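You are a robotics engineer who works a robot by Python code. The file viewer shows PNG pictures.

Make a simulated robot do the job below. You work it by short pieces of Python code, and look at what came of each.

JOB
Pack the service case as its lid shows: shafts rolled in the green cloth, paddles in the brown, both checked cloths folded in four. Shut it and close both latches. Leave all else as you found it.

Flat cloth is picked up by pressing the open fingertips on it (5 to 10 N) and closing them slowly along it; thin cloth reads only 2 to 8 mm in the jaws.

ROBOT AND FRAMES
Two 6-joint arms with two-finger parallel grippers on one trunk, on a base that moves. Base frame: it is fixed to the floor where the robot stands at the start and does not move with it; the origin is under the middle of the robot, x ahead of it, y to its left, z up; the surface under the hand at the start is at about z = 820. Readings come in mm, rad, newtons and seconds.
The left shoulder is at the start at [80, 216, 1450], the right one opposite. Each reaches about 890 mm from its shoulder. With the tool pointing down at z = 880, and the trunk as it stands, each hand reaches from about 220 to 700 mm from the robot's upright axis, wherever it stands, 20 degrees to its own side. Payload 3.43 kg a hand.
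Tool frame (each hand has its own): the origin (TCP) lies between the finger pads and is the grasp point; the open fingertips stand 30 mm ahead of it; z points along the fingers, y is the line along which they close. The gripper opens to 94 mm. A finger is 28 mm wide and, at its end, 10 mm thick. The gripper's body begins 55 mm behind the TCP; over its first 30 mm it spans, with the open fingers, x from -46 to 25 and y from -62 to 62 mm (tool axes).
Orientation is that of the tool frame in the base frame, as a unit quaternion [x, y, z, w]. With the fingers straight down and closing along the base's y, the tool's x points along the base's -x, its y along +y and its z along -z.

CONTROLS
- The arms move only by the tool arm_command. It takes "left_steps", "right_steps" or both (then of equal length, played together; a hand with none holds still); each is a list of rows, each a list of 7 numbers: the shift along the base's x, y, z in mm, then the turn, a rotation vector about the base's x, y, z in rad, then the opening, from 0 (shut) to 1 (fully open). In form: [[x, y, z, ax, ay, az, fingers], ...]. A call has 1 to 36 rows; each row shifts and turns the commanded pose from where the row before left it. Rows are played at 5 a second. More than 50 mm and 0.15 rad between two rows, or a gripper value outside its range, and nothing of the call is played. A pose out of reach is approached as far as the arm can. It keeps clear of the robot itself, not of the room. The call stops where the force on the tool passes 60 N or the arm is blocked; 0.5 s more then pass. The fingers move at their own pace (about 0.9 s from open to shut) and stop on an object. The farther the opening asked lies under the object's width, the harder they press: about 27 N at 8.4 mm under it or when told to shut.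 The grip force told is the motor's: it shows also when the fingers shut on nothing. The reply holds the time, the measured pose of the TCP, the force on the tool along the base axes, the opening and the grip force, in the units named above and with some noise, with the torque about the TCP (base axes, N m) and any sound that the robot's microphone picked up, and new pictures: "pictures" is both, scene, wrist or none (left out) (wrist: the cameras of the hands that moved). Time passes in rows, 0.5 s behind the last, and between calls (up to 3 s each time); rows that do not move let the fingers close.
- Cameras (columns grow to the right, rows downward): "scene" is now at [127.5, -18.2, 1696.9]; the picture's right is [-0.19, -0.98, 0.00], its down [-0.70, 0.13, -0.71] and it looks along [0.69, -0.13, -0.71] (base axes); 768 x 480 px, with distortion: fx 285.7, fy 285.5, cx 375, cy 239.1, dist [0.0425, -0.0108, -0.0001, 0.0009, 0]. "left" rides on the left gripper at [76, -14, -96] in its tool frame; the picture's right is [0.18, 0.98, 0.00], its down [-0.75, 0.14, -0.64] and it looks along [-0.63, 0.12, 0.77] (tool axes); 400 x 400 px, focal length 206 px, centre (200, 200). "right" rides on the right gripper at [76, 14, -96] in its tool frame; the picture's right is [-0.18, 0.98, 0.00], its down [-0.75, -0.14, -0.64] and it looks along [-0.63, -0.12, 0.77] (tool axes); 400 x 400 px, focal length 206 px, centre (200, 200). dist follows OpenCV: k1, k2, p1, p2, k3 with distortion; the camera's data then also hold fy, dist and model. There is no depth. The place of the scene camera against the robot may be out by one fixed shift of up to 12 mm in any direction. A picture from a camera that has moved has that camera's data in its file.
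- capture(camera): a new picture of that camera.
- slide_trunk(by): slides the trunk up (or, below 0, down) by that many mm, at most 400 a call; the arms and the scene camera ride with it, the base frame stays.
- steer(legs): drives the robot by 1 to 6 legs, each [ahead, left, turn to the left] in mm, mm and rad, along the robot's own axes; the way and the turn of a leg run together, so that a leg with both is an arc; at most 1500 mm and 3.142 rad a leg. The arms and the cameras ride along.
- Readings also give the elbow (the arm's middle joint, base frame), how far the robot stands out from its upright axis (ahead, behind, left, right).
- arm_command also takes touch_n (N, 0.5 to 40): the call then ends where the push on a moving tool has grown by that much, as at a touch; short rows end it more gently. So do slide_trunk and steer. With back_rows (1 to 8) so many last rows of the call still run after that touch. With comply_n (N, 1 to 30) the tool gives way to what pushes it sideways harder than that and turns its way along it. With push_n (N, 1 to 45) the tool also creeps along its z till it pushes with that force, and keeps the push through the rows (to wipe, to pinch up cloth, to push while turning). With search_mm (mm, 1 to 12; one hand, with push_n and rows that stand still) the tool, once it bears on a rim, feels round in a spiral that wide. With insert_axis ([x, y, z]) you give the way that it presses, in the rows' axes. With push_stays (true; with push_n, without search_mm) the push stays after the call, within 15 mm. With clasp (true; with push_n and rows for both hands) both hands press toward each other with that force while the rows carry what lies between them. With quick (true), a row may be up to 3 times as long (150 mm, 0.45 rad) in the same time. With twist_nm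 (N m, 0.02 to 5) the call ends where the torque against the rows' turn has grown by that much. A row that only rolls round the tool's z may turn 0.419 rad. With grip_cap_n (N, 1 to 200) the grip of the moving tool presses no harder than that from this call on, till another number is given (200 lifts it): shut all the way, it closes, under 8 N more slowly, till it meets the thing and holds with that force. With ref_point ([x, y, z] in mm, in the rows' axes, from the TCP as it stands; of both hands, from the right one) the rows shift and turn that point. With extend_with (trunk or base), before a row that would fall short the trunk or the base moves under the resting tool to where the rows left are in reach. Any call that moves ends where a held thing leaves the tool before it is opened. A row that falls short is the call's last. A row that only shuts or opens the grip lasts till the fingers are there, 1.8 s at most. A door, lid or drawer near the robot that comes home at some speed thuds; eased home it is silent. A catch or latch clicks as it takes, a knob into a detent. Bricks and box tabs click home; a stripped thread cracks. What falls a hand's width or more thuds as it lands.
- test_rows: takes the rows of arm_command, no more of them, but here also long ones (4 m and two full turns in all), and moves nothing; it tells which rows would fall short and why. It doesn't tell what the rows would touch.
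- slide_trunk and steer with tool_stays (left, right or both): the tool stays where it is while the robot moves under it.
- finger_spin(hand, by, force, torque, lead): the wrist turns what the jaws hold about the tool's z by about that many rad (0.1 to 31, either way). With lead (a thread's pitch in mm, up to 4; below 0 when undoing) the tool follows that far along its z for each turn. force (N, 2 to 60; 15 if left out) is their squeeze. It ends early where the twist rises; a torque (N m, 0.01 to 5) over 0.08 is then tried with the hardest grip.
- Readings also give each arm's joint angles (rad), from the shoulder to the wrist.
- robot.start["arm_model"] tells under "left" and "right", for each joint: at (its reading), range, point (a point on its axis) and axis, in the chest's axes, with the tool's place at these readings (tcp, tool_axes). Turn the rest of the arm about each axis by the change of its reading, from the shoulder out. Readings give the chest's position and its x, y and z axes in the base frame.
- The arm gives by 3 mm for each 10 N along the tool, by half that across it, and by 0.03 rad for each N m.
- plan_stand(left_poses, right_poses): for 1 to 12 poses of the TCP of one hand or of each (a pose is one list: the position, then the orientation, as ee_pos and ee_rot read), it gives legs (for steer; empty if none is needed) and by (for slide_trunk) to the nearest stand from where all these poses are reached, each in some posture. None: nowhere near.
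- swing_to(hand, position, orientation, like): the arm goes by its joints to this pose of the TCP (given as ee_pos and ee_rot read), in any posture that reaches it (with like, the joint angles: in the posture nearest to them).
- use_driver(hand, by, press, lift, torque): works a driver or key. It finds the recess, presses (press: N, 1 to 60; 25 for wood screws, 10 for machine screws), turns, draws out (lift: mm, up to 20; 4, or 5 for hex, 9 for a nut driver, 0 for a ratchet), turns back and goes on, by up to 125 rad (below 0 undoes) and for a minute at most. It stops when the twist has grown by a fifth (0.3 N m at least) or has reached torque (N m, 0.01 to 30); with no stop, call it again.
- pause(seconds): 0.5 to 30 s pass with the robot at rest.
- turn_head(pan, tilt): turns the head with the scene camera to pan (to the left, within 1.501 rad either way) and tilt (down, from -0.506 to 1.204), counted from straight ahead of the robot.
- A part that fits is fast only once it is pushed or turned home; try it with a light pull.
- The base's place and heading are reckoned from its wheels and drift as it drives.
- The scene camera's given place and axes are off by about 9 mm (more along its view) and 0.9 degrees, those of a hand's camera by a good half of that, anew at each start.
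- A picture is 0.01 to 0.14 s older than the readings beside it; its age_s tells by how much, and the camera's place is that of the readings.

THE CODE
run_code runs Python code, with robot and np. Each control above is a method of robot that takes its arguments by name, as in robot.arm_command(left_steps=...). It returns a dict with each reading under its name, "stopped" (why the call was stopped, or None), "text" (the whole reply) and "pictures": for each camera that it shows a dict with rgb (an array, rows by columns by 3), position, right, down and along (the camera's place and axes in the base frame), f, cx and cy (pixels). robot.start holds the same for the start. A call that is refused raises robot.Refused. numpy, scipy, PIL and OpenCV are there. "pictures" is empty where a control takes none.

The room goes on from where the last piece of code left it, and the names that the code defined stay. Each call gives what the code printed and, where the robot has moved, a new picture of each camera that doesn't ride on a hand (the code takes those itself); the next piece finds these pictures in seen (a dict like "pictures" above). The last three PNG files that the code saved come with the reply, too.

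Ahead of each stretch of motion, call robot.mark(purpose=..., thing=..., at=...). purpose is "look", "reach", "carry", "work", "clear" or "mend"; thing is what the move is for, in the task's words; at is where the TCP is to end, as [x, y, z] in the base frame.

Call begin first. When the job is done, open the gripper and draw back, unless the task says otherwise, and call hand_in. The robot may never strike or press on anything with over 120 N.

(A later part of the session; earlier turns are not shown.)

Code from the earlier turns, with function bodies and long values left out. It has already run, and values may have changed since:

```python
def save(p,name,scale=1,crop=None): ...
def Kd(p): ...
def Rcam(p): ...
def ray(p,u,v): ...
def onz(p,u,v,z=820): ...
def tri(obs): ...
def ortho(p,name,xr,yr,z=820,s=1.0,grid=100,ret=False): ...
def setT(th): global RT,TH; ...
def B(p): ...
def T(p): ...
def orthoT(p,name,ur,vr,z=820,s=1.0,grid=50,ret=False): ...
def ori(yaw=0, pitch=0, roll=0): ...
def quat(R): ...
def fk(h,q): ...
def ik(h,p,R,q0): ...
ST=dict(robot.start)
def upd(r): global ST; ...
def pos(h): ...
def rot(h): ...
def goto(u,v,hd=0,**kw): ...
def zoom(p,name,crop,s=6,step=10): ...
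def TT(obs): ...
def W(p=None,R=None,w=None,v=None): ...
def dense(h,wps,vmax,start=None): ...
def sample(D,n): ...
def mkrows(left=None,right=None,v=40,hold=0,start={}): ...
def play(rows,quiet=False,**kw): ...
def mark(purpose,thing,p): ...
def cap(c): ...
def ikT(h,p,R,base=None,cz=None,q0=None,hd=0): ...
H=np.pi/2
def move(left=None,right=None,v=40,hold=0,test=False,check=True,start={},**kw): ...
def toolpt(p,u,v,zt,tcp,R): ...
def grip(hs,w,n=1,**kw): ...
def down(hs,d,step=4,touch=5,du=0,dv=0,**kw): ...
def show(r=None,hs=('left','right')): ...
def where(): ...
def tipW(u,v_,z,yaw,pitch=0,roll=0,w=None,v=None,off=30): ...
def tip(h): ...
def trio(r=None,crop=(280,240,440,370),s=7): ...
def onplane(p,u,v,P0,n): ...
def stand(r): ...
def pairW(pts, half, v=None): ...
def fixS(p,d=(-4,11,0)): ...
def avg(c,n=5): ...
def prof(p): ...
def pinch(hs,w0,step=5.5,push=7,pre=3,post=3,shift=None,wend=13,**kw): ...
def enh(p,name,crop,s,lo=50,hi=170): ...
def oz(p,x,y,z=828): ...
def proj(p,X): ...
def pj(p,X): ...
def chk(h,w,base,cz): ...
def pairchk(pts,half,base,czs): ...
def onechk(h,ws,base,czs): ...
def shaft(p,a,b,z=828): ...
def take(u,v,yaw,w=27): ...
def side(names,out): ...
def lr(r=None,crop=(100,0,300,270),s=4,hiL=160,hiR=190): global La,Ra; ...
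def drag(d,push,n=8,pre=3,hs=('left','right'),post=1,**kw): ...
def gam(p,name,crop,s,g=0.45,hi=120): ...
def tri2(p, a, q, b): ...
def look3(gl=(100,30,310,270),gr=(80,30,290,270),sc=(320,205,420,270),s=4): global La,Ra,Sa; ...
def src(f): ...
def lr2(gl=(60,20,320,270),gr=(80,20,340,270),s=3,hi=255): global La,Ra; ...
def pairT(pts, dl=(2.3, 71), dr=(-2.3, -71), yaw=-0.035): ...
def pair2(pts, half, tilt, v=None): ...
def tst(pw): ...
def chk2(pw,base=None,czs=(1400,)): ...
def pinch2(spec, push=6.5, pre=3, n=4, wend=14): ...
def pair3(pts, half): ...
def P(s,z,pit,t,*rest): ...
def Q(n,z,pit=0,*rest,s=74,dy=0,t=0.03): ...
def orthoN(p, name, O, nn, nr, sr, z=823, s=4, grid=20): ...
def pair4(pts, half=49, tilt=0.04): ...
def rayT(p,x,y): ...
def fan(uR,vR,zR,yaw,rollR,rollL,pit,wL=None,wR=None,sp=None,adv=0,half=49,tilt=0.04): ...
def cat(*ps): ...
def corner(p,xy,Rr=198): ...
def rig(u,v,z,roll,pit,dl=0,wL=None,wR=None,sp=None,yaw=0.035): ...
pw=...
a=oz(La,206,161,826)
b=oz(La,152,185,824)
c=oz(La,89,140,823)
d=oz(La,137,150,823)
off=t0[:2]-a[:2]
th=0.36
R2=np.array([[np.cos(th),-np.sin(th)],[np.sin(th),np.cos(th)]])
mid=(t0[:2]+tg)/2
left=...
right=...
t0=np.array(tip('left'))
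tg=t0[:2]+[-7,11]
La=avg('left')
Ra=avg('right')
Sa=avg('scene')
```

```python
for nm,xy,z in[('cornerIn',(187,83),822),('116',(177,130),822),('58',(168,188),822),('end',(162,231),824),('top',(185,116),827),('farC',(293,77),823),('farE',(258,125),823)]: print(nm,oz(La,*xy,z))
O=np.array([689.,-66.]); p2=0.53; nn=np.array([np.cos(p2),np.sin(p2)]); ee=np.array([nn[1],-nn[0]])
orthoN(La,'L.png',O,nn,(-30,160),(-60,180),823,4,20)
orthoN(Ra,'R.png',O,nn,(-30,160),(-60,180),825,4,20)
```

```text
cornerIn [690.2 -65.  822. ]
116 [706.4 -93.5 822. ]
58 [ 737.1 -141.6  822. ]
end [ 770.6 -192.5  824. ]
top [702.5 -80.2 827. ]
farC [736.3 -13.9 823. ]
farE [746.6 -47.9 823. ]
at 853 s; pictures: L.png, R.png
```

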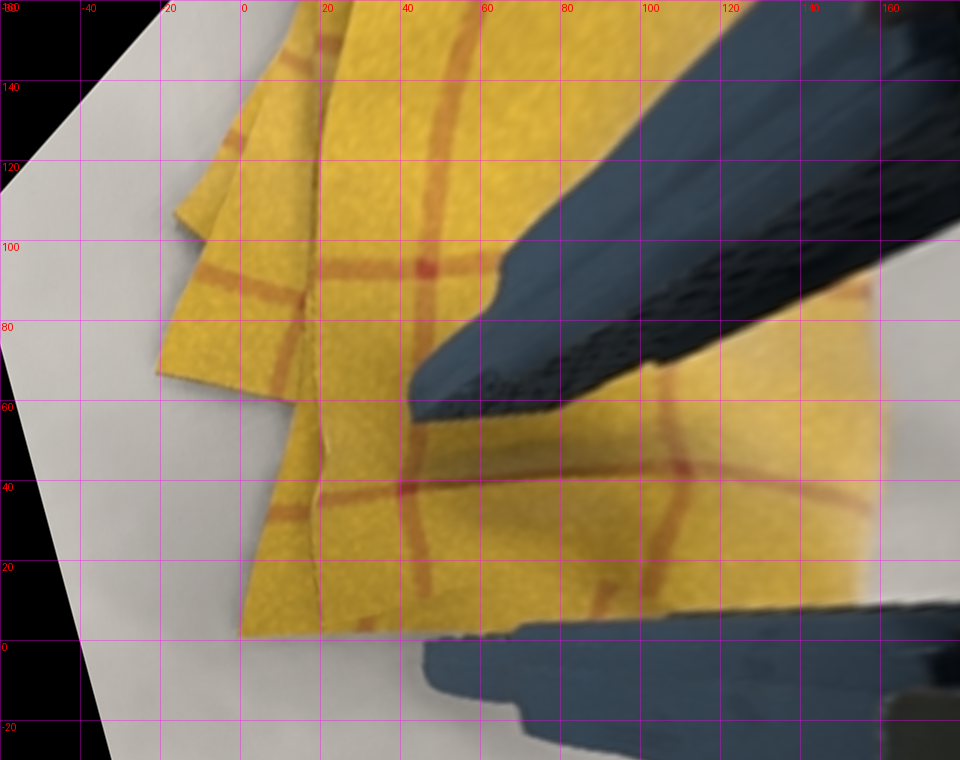

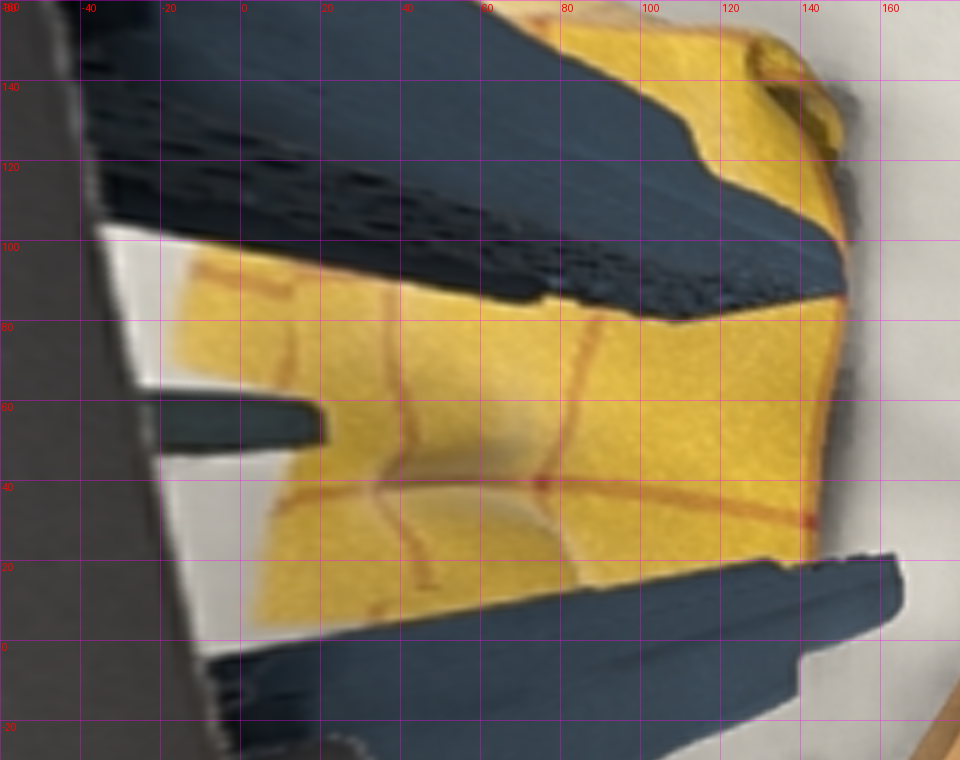

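```python
pw=cat(Q(9,850,0.05,40,20,s=84,t=0.04),Q(8,832,0.05,40,10,s=84,t=0.04))
mark('mend','checked cloths',pw['right'][-1]['p'])
r=move(**pw,touch_n=9)
La=avg('left');Ra=avg('right')
gam(La,'L.png',(80,50,330,270),3,0.8,255);gam(Ra,'R.png',(70,50,320,270),3,0.8,255);side(['L.png','R.png'],'LR.png')
```

```text
Traceback (most recent call last):
  File "code253", line 1, in <module>
    pw=cat(Q(9,850,0.05,40,20,s=84,t=0.04),Q(8,832,0.05,40,10,s=84,t=0.04))
  File "code231", line 4, in cat
    def cat(*ps): return {h:sum([p[h] for p in ps],[]) for h in('left','right')}
                                 ~^^^
TypeError: tuple indices must be integers or slices, not str
at 853 s; pictures: none, as the robot has not moved
```

```python
pw=pair3([Q(9,850,0.05,40,20,s=84,t=0.04),Q(8,832,0.05,40,10,s=84,t=0.04)],49)
mark('mend','checked cloths',pw['right'][-1]['p'])
r=move(**pw,touch_n=9)
La=avg('left');Ra=avg('right')
gam(La,'L.png',(80,50,330,270),3,0.8,255);gam(Ra,'R.png',(70,50,320,270),3,0.8,255);side(['L.png','R.png'],'LR.png')
```

```text
left uvz [711.6 -92.  862.2] z [ 0.06 -0.01 -1.  ] y [0.86 0.51 0.05] F [1.8 1.3 2.1] w 40.6 g 0.1 q [-0.62  0.05  0.    1.72 -0.03 -1.71 -0.45]
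right uvz [ 762.5 -177.8  861.6] z [ 0.02  0.05 -1.  ] y [-0.86 -0.51 -0.04] F [0.3 0.  1.1] w 38.1 g 0.1 q [-0.3   0.06  0.    1.71  0.04 -1.73 -1.76]
at 857 s; pictures: scene, LR.png
```

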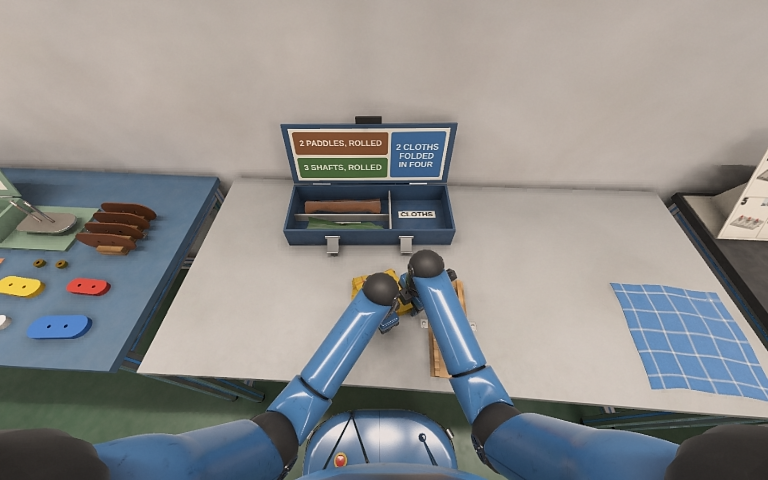

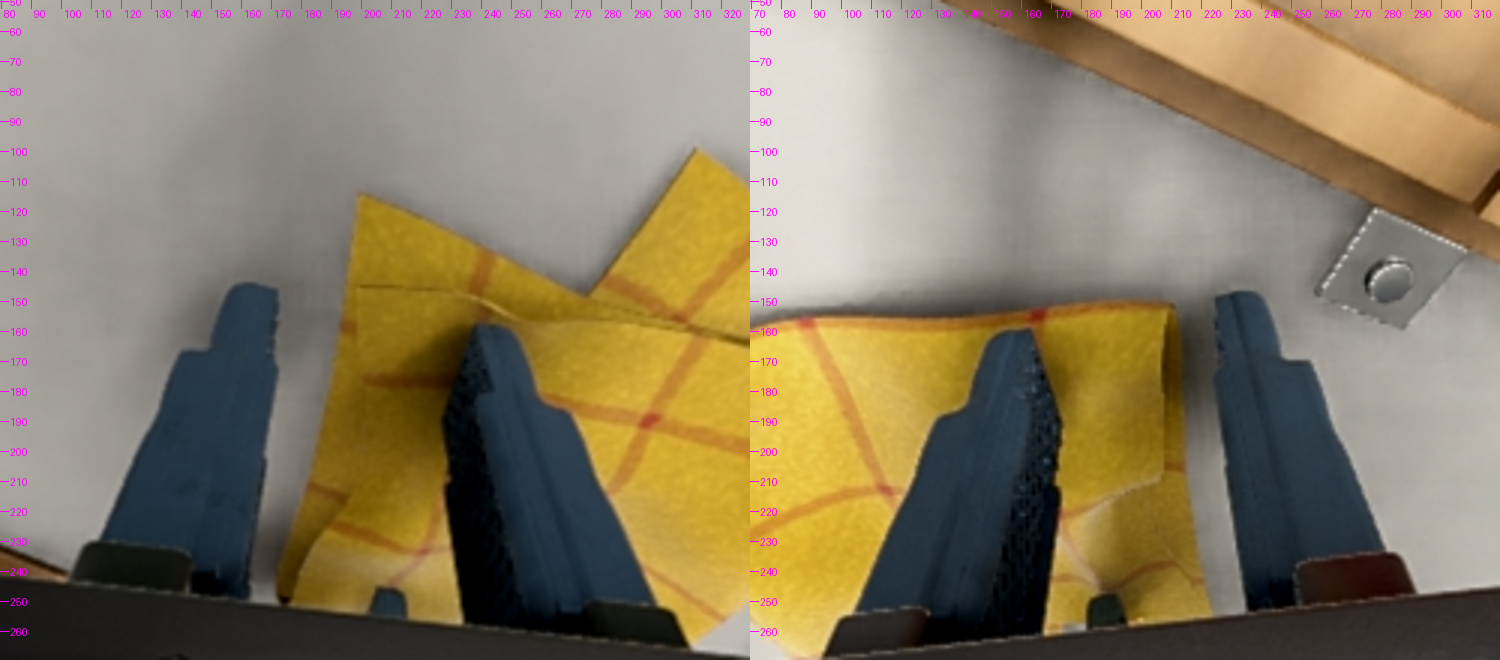

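```python
r=down(['left','right'],12,step=3,touch=5)
sh=tuple(18*nn)
r=pinch2({'left':(40,sh),'right':(39,sh)},push=6,n=5)
La=avg('left');Ra=avg('right')
gam(La,'L.png',(80,50,330,270),3,0.8,255);gam(Ra,'R.png',(70,50,320,270),3,0.8,255);side(['L.png','R.png'],'LR.png')
```

```text
STOPPED: stopped in row 4 (left hand): the force on the tool changed by as much as was asked; the commanded pose now lies on the row's line, as far along as the tool got
left uvz [711.8 -92.1 852.3] z [ 0.06 -0.01 -1.  ] y [0.86 0.51 0.05] F [ 0.3 -2.2  1.9] w 40.6 g 0.0 q [-0.62  0.05  0.    1.69 -0.03 -1.68 -0.45]
right uvz [ 763.  -177.8  851.8] z [ 0.02  0.05 -1.  ] y [-0.86 -0.51 -0.04] F [0.6 0.6 1. ] w 40.9 g 0.0 q [-0.3   0.06  0.    1.68  0.04 -1.7  -1.77]
left uvz [727.5 -83.6 852.6] z [ 0.07 -0.01 -1.  ] y [0.86 0.51 0.06] F [-2.3 -3.4  7.2] w 2.4 g 27.0 q [-0.58  0.07  0.    1.66 -0.03 -1.67 -0.49]
right uvz [ 777.  -168.3  852.1] z [ 0.03  0.06 -1.  ] y [-0.86 -0.51 -0.05] F [-2.1  0.7  7.7] w 4.2 g 8.5 q [-0.31  0.1   0.    1.62  0.04 -1.68 -1.76]
at 867 s; pictures: scene, LR.png
```

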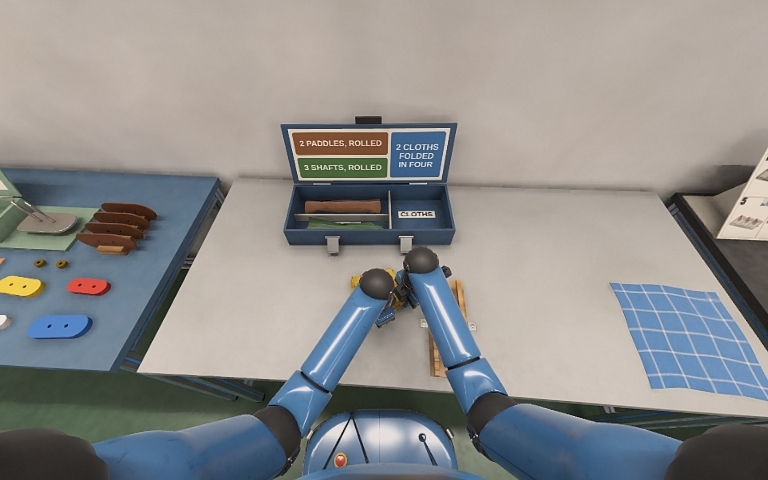

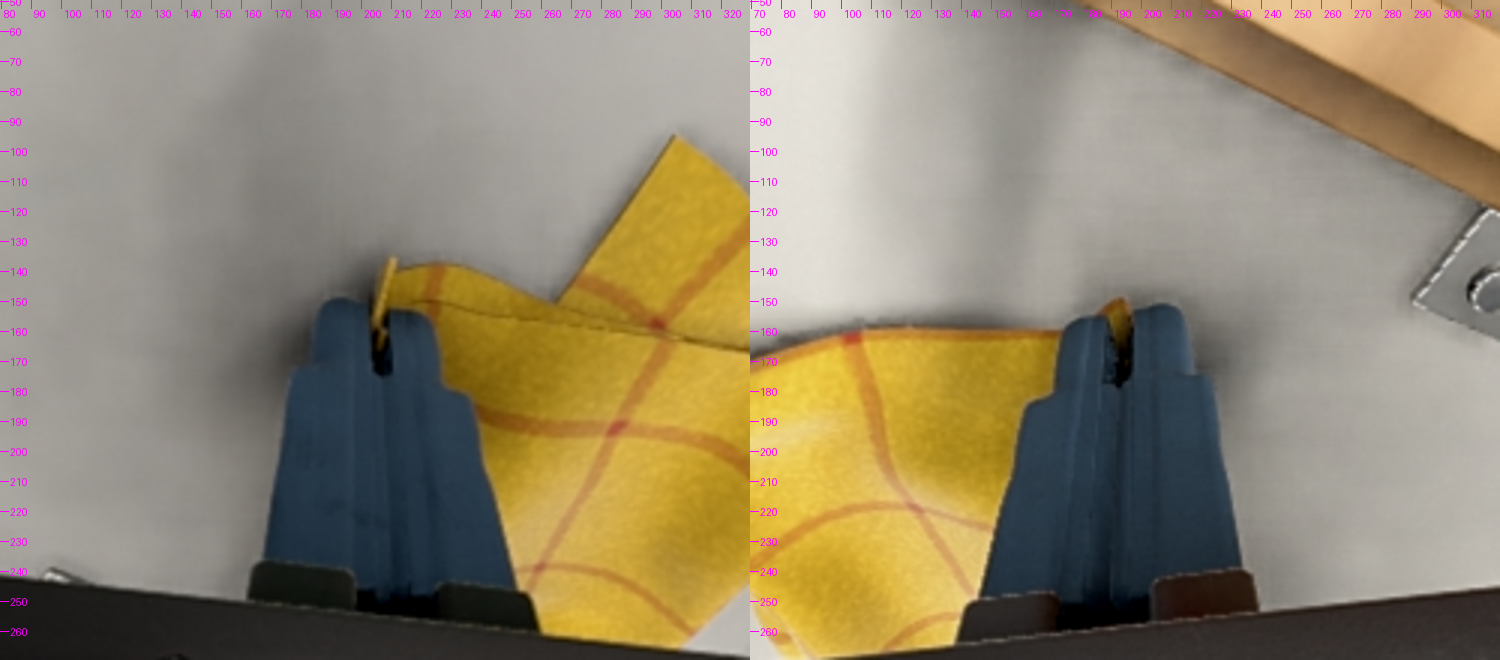

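```python
c0=(np.array(tip('left'))+np.array(tip('right')))/2; print(c0,np.linalg.norm(np.array(tip('left'))-np.array(tip('right'))))
pw=pair2([(c0[0]+2,c0[1]+1,840,0.53,0.07,0,10),(c0[0]+35,c0[1]+18,920,0.48,0.2,0,25),(820,-95,1020,0.25,0.45,0,25),(860,-100,1125,0.033,0.7,0,25)],49,(0.04,0.04))
print(tst(pw))
mark('carry','checked cloths',pw['right'][-1]['p'])
r=move(**pw,touch_n=12)
La=avg('left');Ra=avg('right');Sa=avg('scene')
gam(La,'L.png',(0,0,400,270),2,0.8,255);gam(Ra,'R.png',(0,0,400,270),2,0.8,255);side(['L.png','R.png'],'LR.png')
enh(Sa,'S.png',(320,180,440,300),8,10,220)
```

```text
[ 753.70631276 -125.19021676  822.41815971] 95.84568234396069
every row is in reach
left uvz [ 839.   -50.6 1145.1] z [ 0.64 -0.02 -0.76] y [0.76 0.02 0.64] F [-0.8 -3.9 -3.1] w 2.4 g 26.7 q [-0.51  0.3   0.    2.22 -0.3  -1.86 -1.26]
right uvz [ 843.6 -151.1 1144.9] z [ 0.64  0.06 -0.77] y [-0.77 -0.03 -0.64] F [ 0.9  2.8 -0.6] w 3.5 g 6.9 q [-0.42  0.28  0.    2.26 -0.23 -1.87 -1.32]
at 881 s; pictures: scene, LR.png, S.png
```

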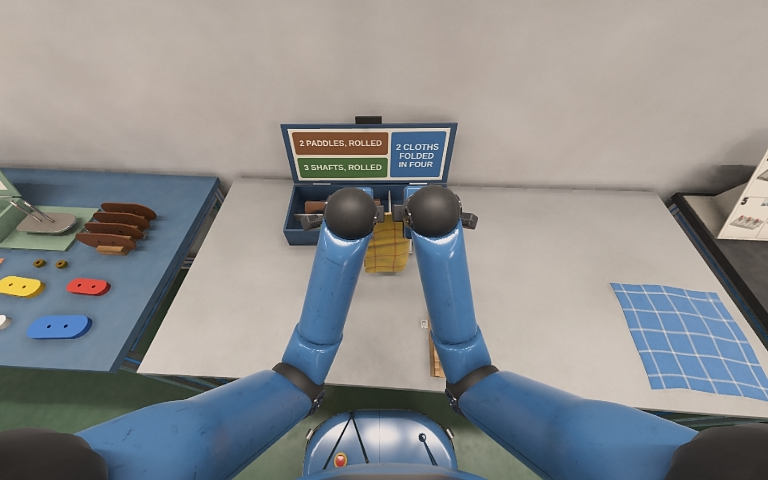

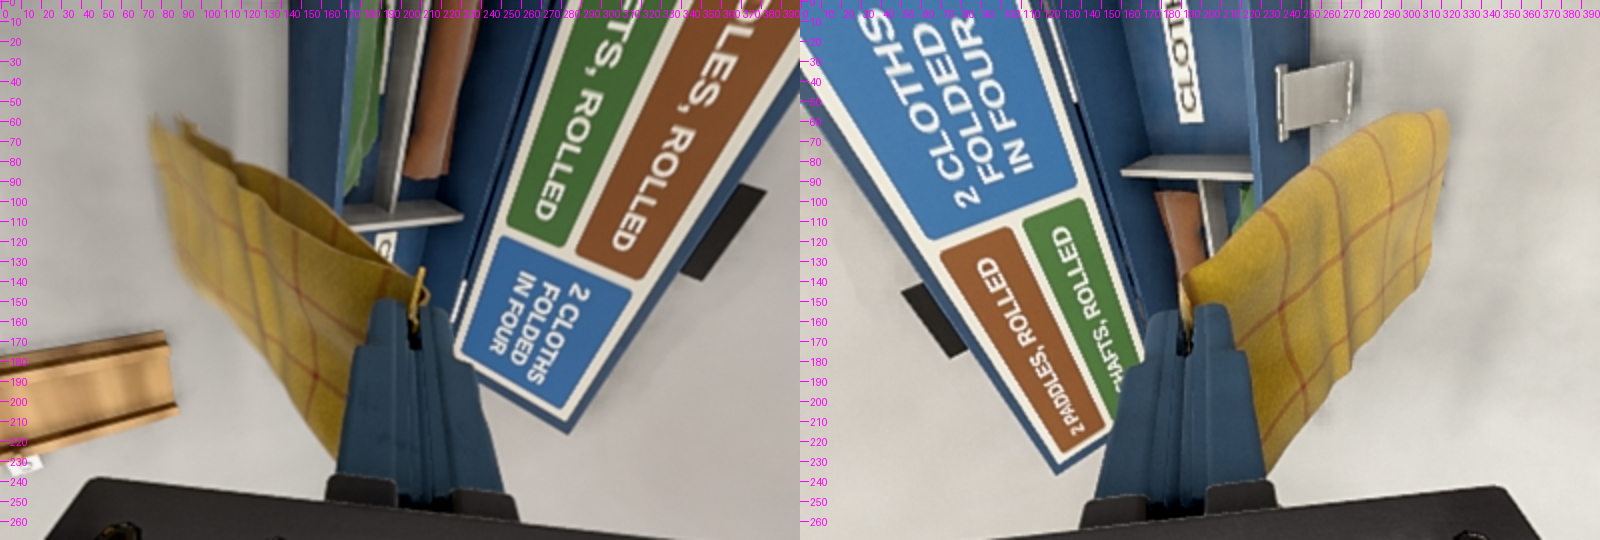

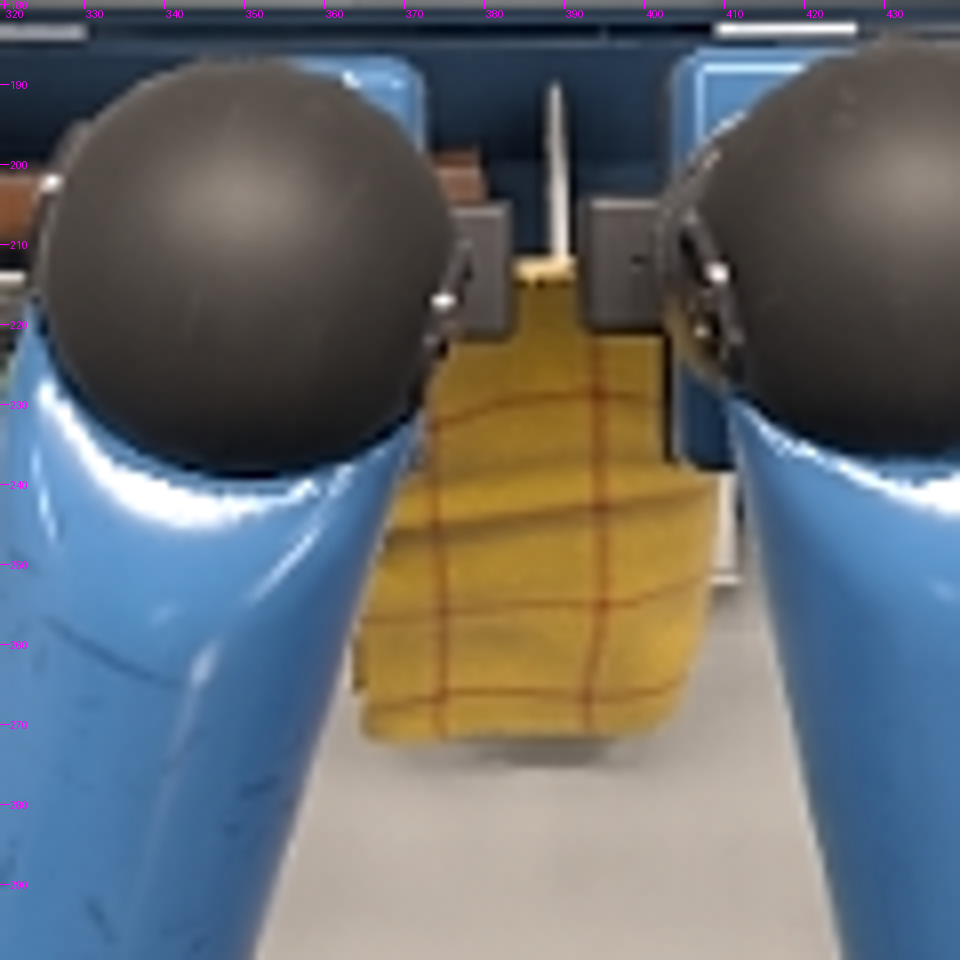

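```python
mark('carry','checked cloths',(965,-272,1205))
r=upd(robot.slide_trunk(by=60))
r=goto(436,-222,0.033)
show();print(ST['chest position'])
La=avg('left');Ra=avg('right');Sa=avg('scene')
gam(La,'L.png',(0,0,400,270),2,0.8,255);gam(Ra,'R.png',(0,0,400,270),2,0.8,255);side(['L.png','R.png'],'LR.png')
orthoT(La,'L.png',(920,1240),(-360,-60),904,2,20);orthoT(Ra,'R.png',(920,1240),(-360,-60),904,2,20);side(['L.png','R.png'],'O.png')
```

```text
left uvz [ 958.1 -169.3 1205.7] z [ 0.65 -0.02 -0.76] y [0.76 0.02 0.65] F [ 0.2 -3.8 -0.3] w 2.4 g 27.2 q [-0.51  0.3   0.    2.22 -0.29 -1.85 -1.26]
right uvz [ 962.2 -269.8 1206.3] z [ 0.64  0.06 -0.77] y [-0.77 -0.03 -0.64] F [0.9 1.3 0.8] w 3.5 g 7.0 q [-0.42  0.27  0.    2.26 -0.24 -1.87 -1.32]
[479.6, -80.4, 1460.7]
at 886 s; pictures: scene, LR.png, O.png
```

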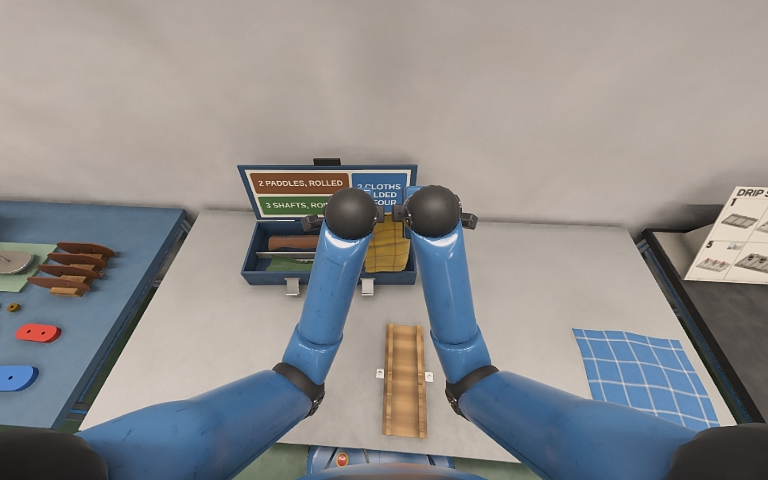

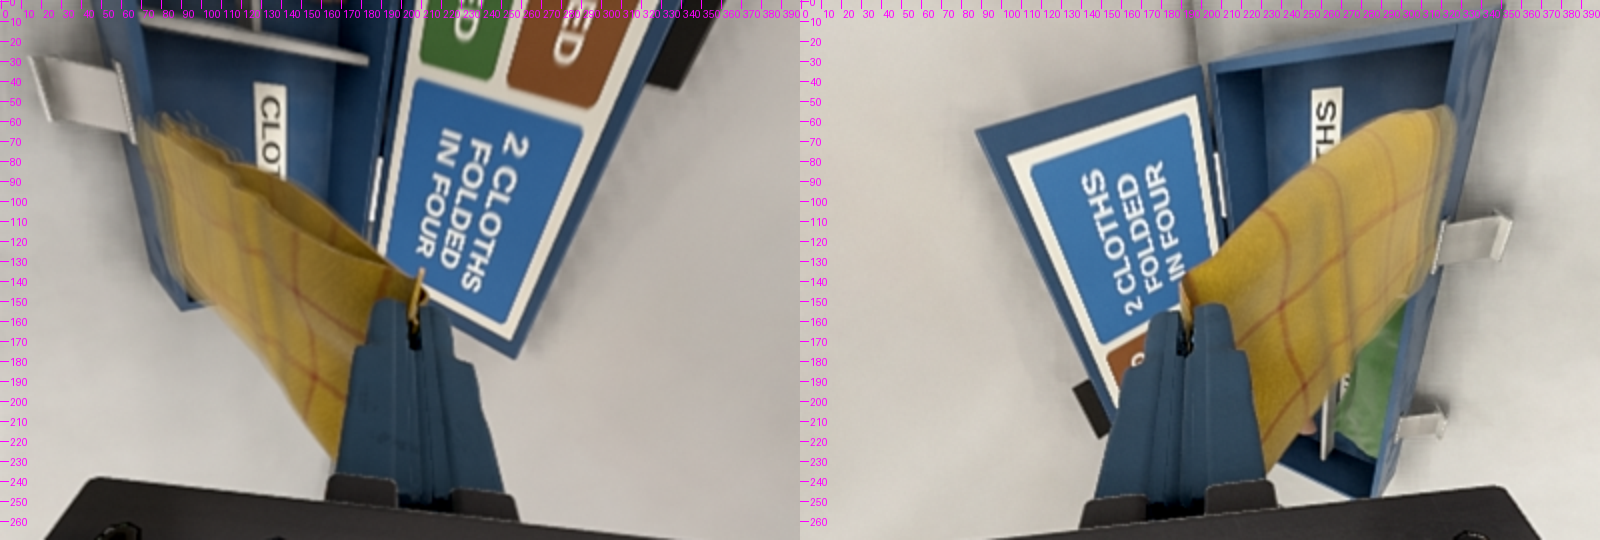

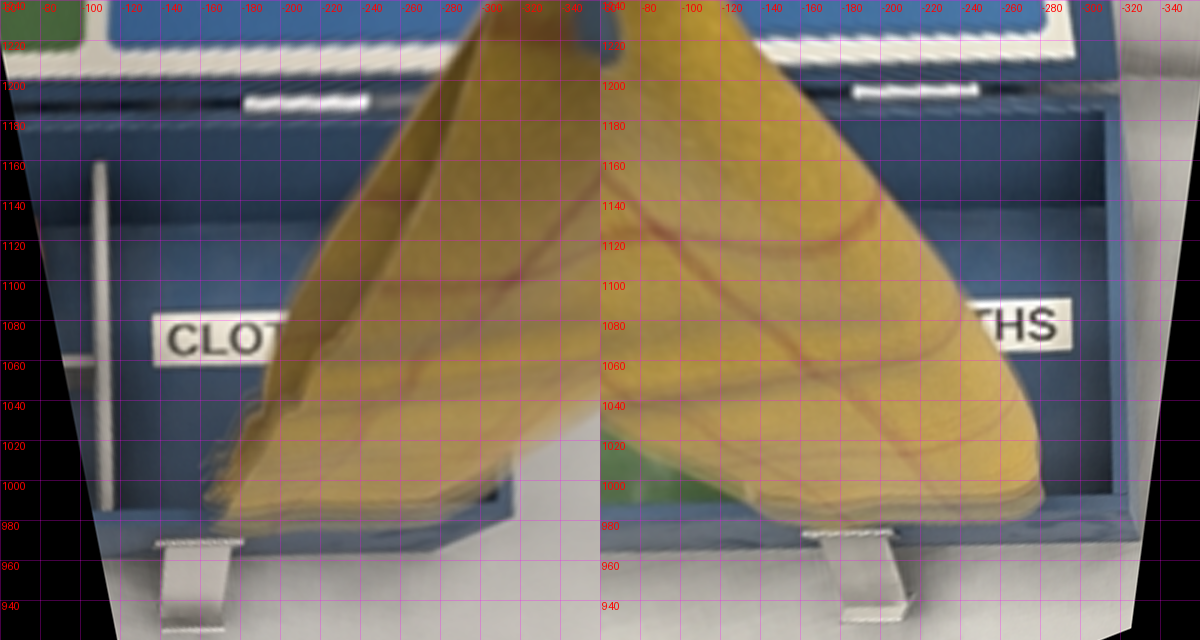

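```python
def P2(pts,half=47.6): return pair2([(p[0],-224+(p[0]-1000)*0.035,p[1],0.035)+tuple(p[2:]) for p in pts],half,(0.04,0.04))
pw=P2([(998,1165,0.66,0,20),(996,1100,0.52,0,20),(1025,1072,0.47,0,12),(1085,1012,0.38,0,18),(1143,955,0.3,0,18)])
print(tst(pw))
mark('work','checked cloths',pw['right'][-1]['p'])
r=move(**pw,touch_n=12)
La=avg('left');Ra=avg('right');Sa=avg('scene')
gam(La,'L.png',(0,0,400,270),2,0.6,200);gam(Ra,'R.png',(0,0,400,270),2,0.6,200);side(['L.png','R.png'],'LR.png')
orthoT(La,'L.png',(970,1200),(-330,-100),828,3,20);orthoT(Ra,'R.png',(970,1200),(-330,-100),828,3,20);side(['L.png','R.png'],'O.png')
enh(Sa,'S.png',(330,200,440,300),8,10,200)
```

```text
every row is in reach
left uvz [1135.4 -173.5  982.4] z [ 0.3  -0.03 -0.95] y [0.95 0.03 0.3 ] F [0.  1.1 1.3] w 2.4 g 27.0 q [-0.32  0.74  0.    0.83 -0.05 -1.27 -1.25]
right uvz [1138.2 -270.8  982.7] z [ 0.29  0.05 -0.96] y [-0.96 -0.03 -0.29] F [-1.2 -0.2  0. ] w 3.5 g 7.0 q [-0.24  0.68  0.    0.94 -0.03 -1.32 -1.33]
at 900 s; pictures: scene, LR.png, O.png, S.png
```

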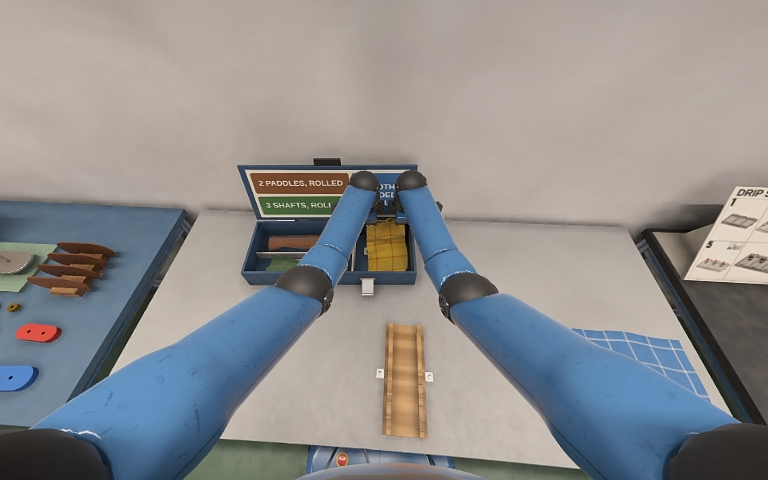

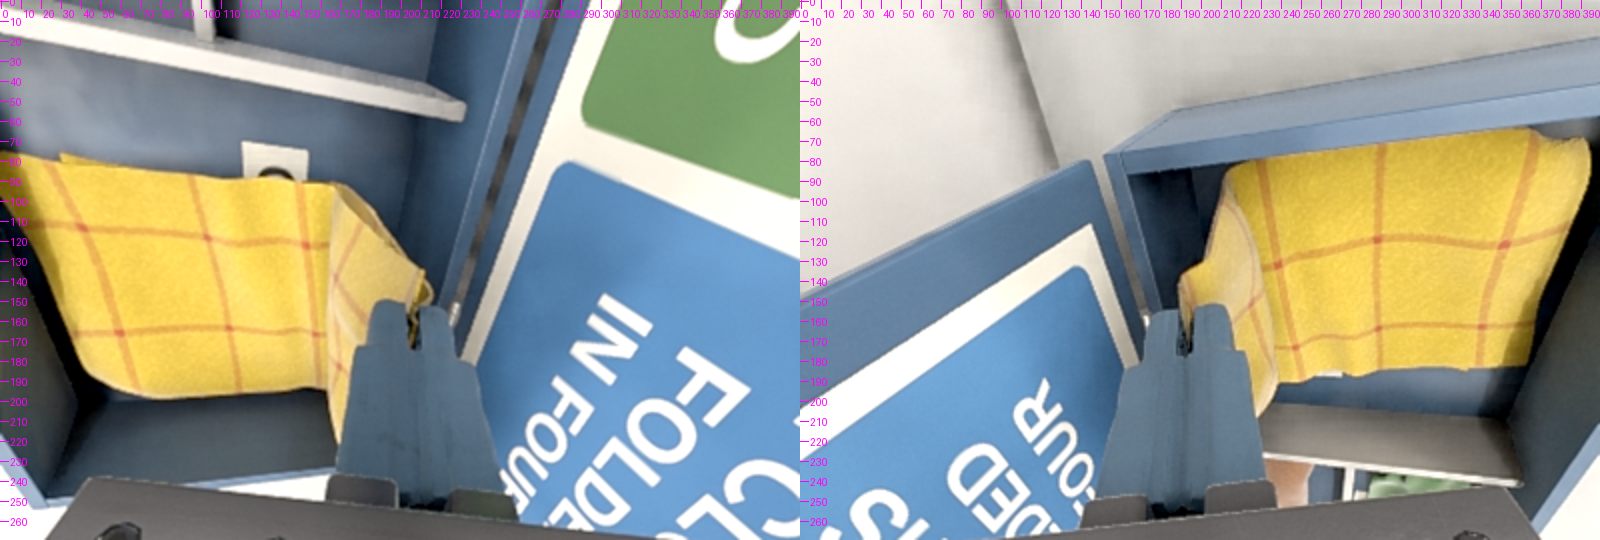

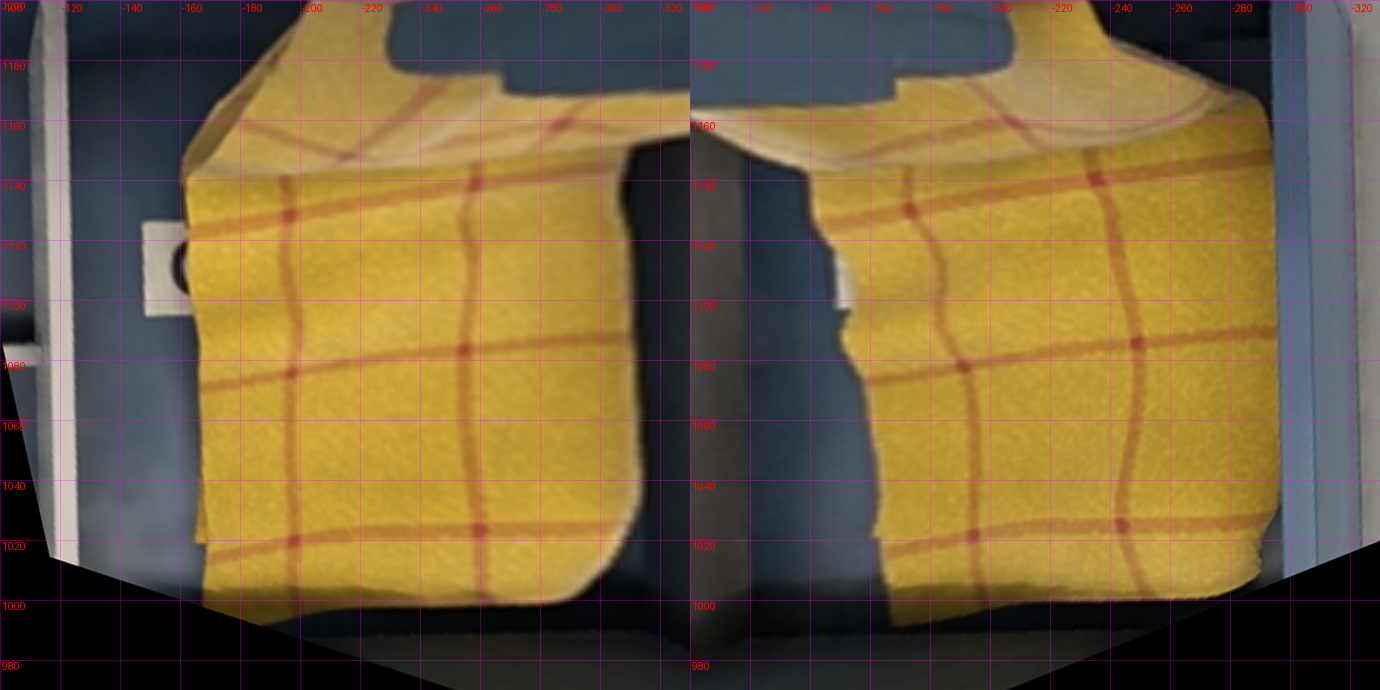

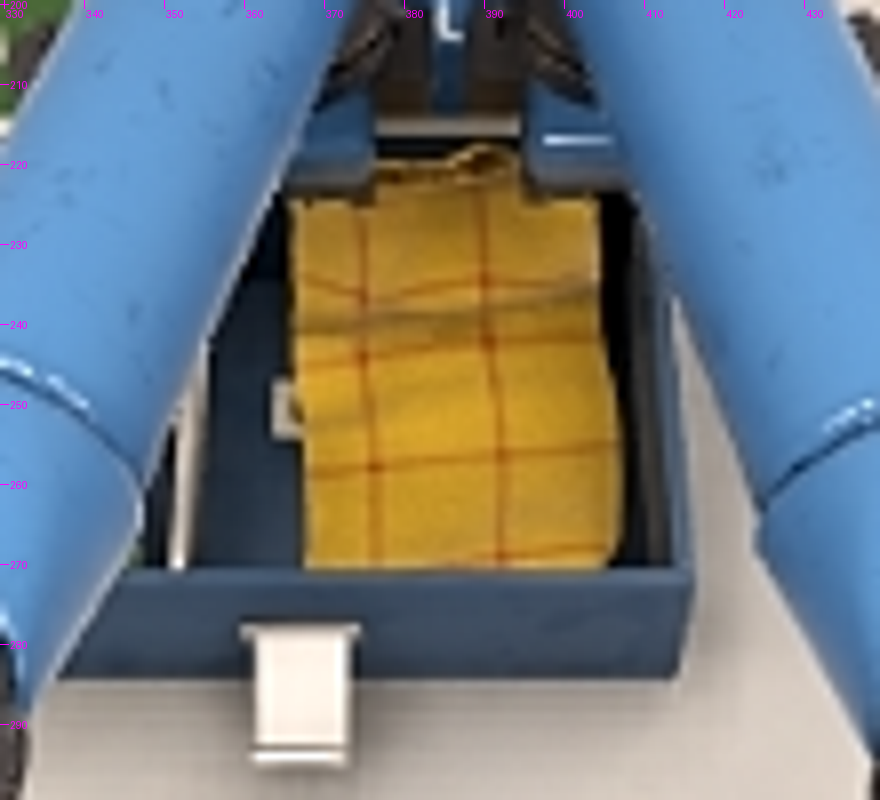

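```python
pw=pair2([(1155,-207,972,0.03,0.34,0,8),(1163,-205,972,0.03,0.34,0,6)],47.6,(0.04,0.04))
print(tst(pw))
r=move(**pw,touch_n=12)
def lookC(z=828,g=0.6):
    global La,Ra,Sa
    La=avg('left');Ra=avg('right');Sa=avg('scene')
    gam(La,'L.png',(0,0,400,270),2,g,200);gam(Ra,'R.png',(0,0,400,270),2,g,200);side(['L.png','R.png'],'LR.png')
    orthoT(La,'L.png',(970,1200),(-330,-100),z,3,20);orthoT(Ra,'R.png',(970,1200),(-330,-100),z,3,20);side(['L.png','R.png'],'O.png')
    enh(Sa,'S.png',(330,200,440,300),8,10,200)
lookC()
```

```text
every row is in reach
left uvz [1150.8 -156.  1000.8] z [ 0.33 -0.03 -0.94] y [0.94 0.03 0.33] F [-0.7 -1.2 -1.1] w 2.4 g 27.6 q [-0.28  0.74  0.    0.87 -0.06 -1.27 -1.29]
right uvz [1154.7 -254.   999.7] z [ 0.33  0.05 -0.94] y [-0.94 -0.04 -0.33] F [ 1.   1.1 -0.8] w 3.5 g 6.7 q [-0.26  0.73  0.    0.89 -0.05 -1.28 -1.32]
at 902 s; pictures: scene, LR.png, O.png, S.png
```

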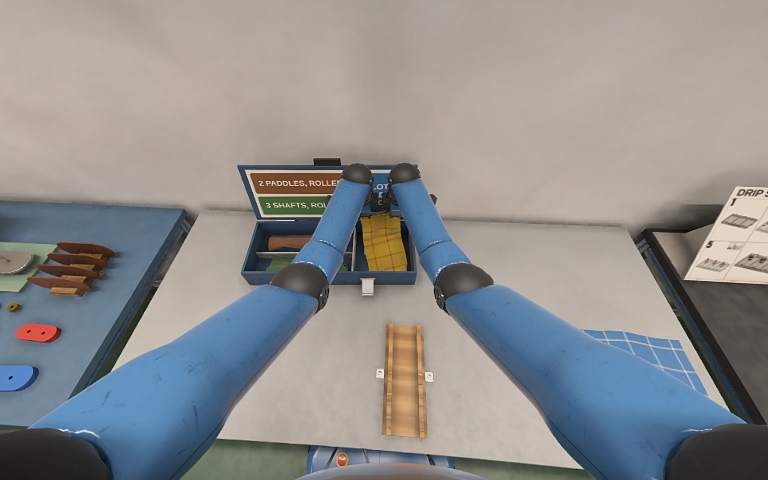

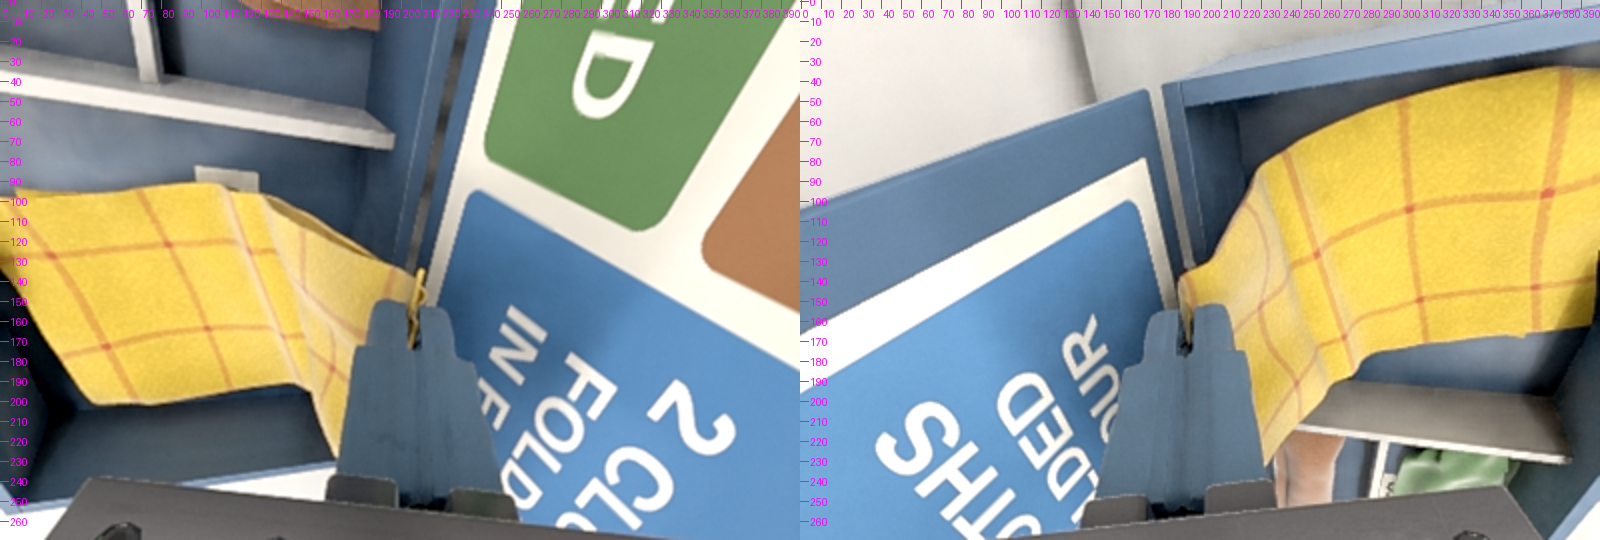

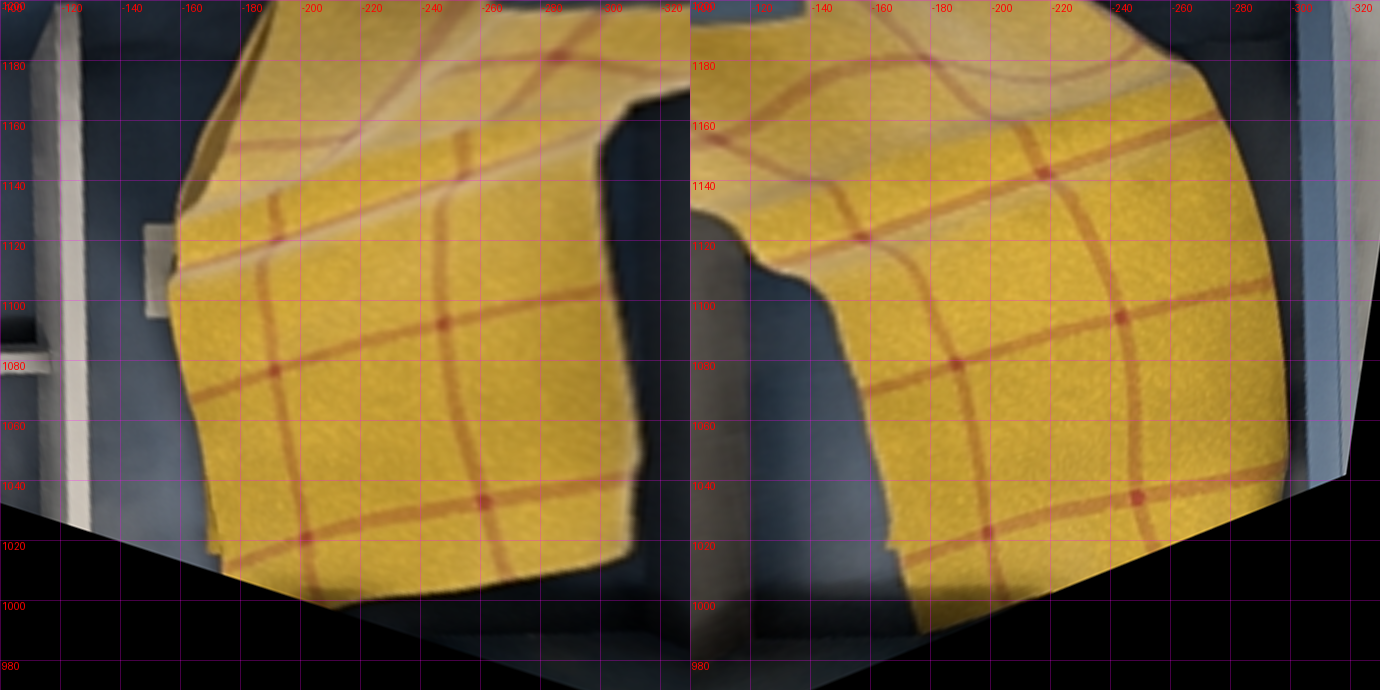

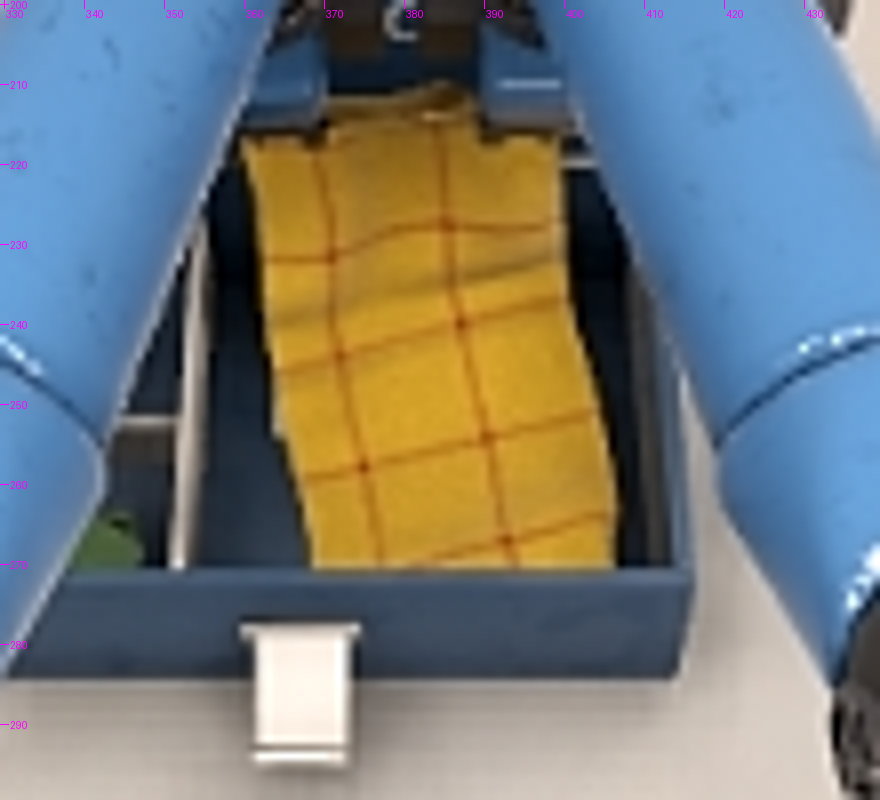

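```python
pw=pair4([(1160,-260,984,-0.06,0.17,0.36,0,0,7)],47.6)
print(tst(pw),[np.round(pw[h][-1]['p']) for h in pw])
r=move(**pw,touch_n=12)
lookC()
```

```text
every row is in reach [array([1155., -169., 1028.]), array([1149., -265., 1011.])]
left uvz [1155.9 -169.7 1027.5] z [ 0.35  0.1  -0.93] y [ 0.93 -0.11  0.34] F [-1.5  1.   0.2] w 2.4 g 27.2 q [-0.35  0.79  0.    0.86 -0.21 -1.33 -1.34]
right uvz [1148.9 -265.2 1011.7] z [ 0.36  0.18 -0.92] y [-0.93  0.12 -0.34] F [-0.1  0.1 -0.6] w 3.5 g 6.8 q [-0.2   0.64  0.    1.07  0.09 -1.31 -1.25]
at 905 s; pictures: scene, LR.png, O.png, S.png
```

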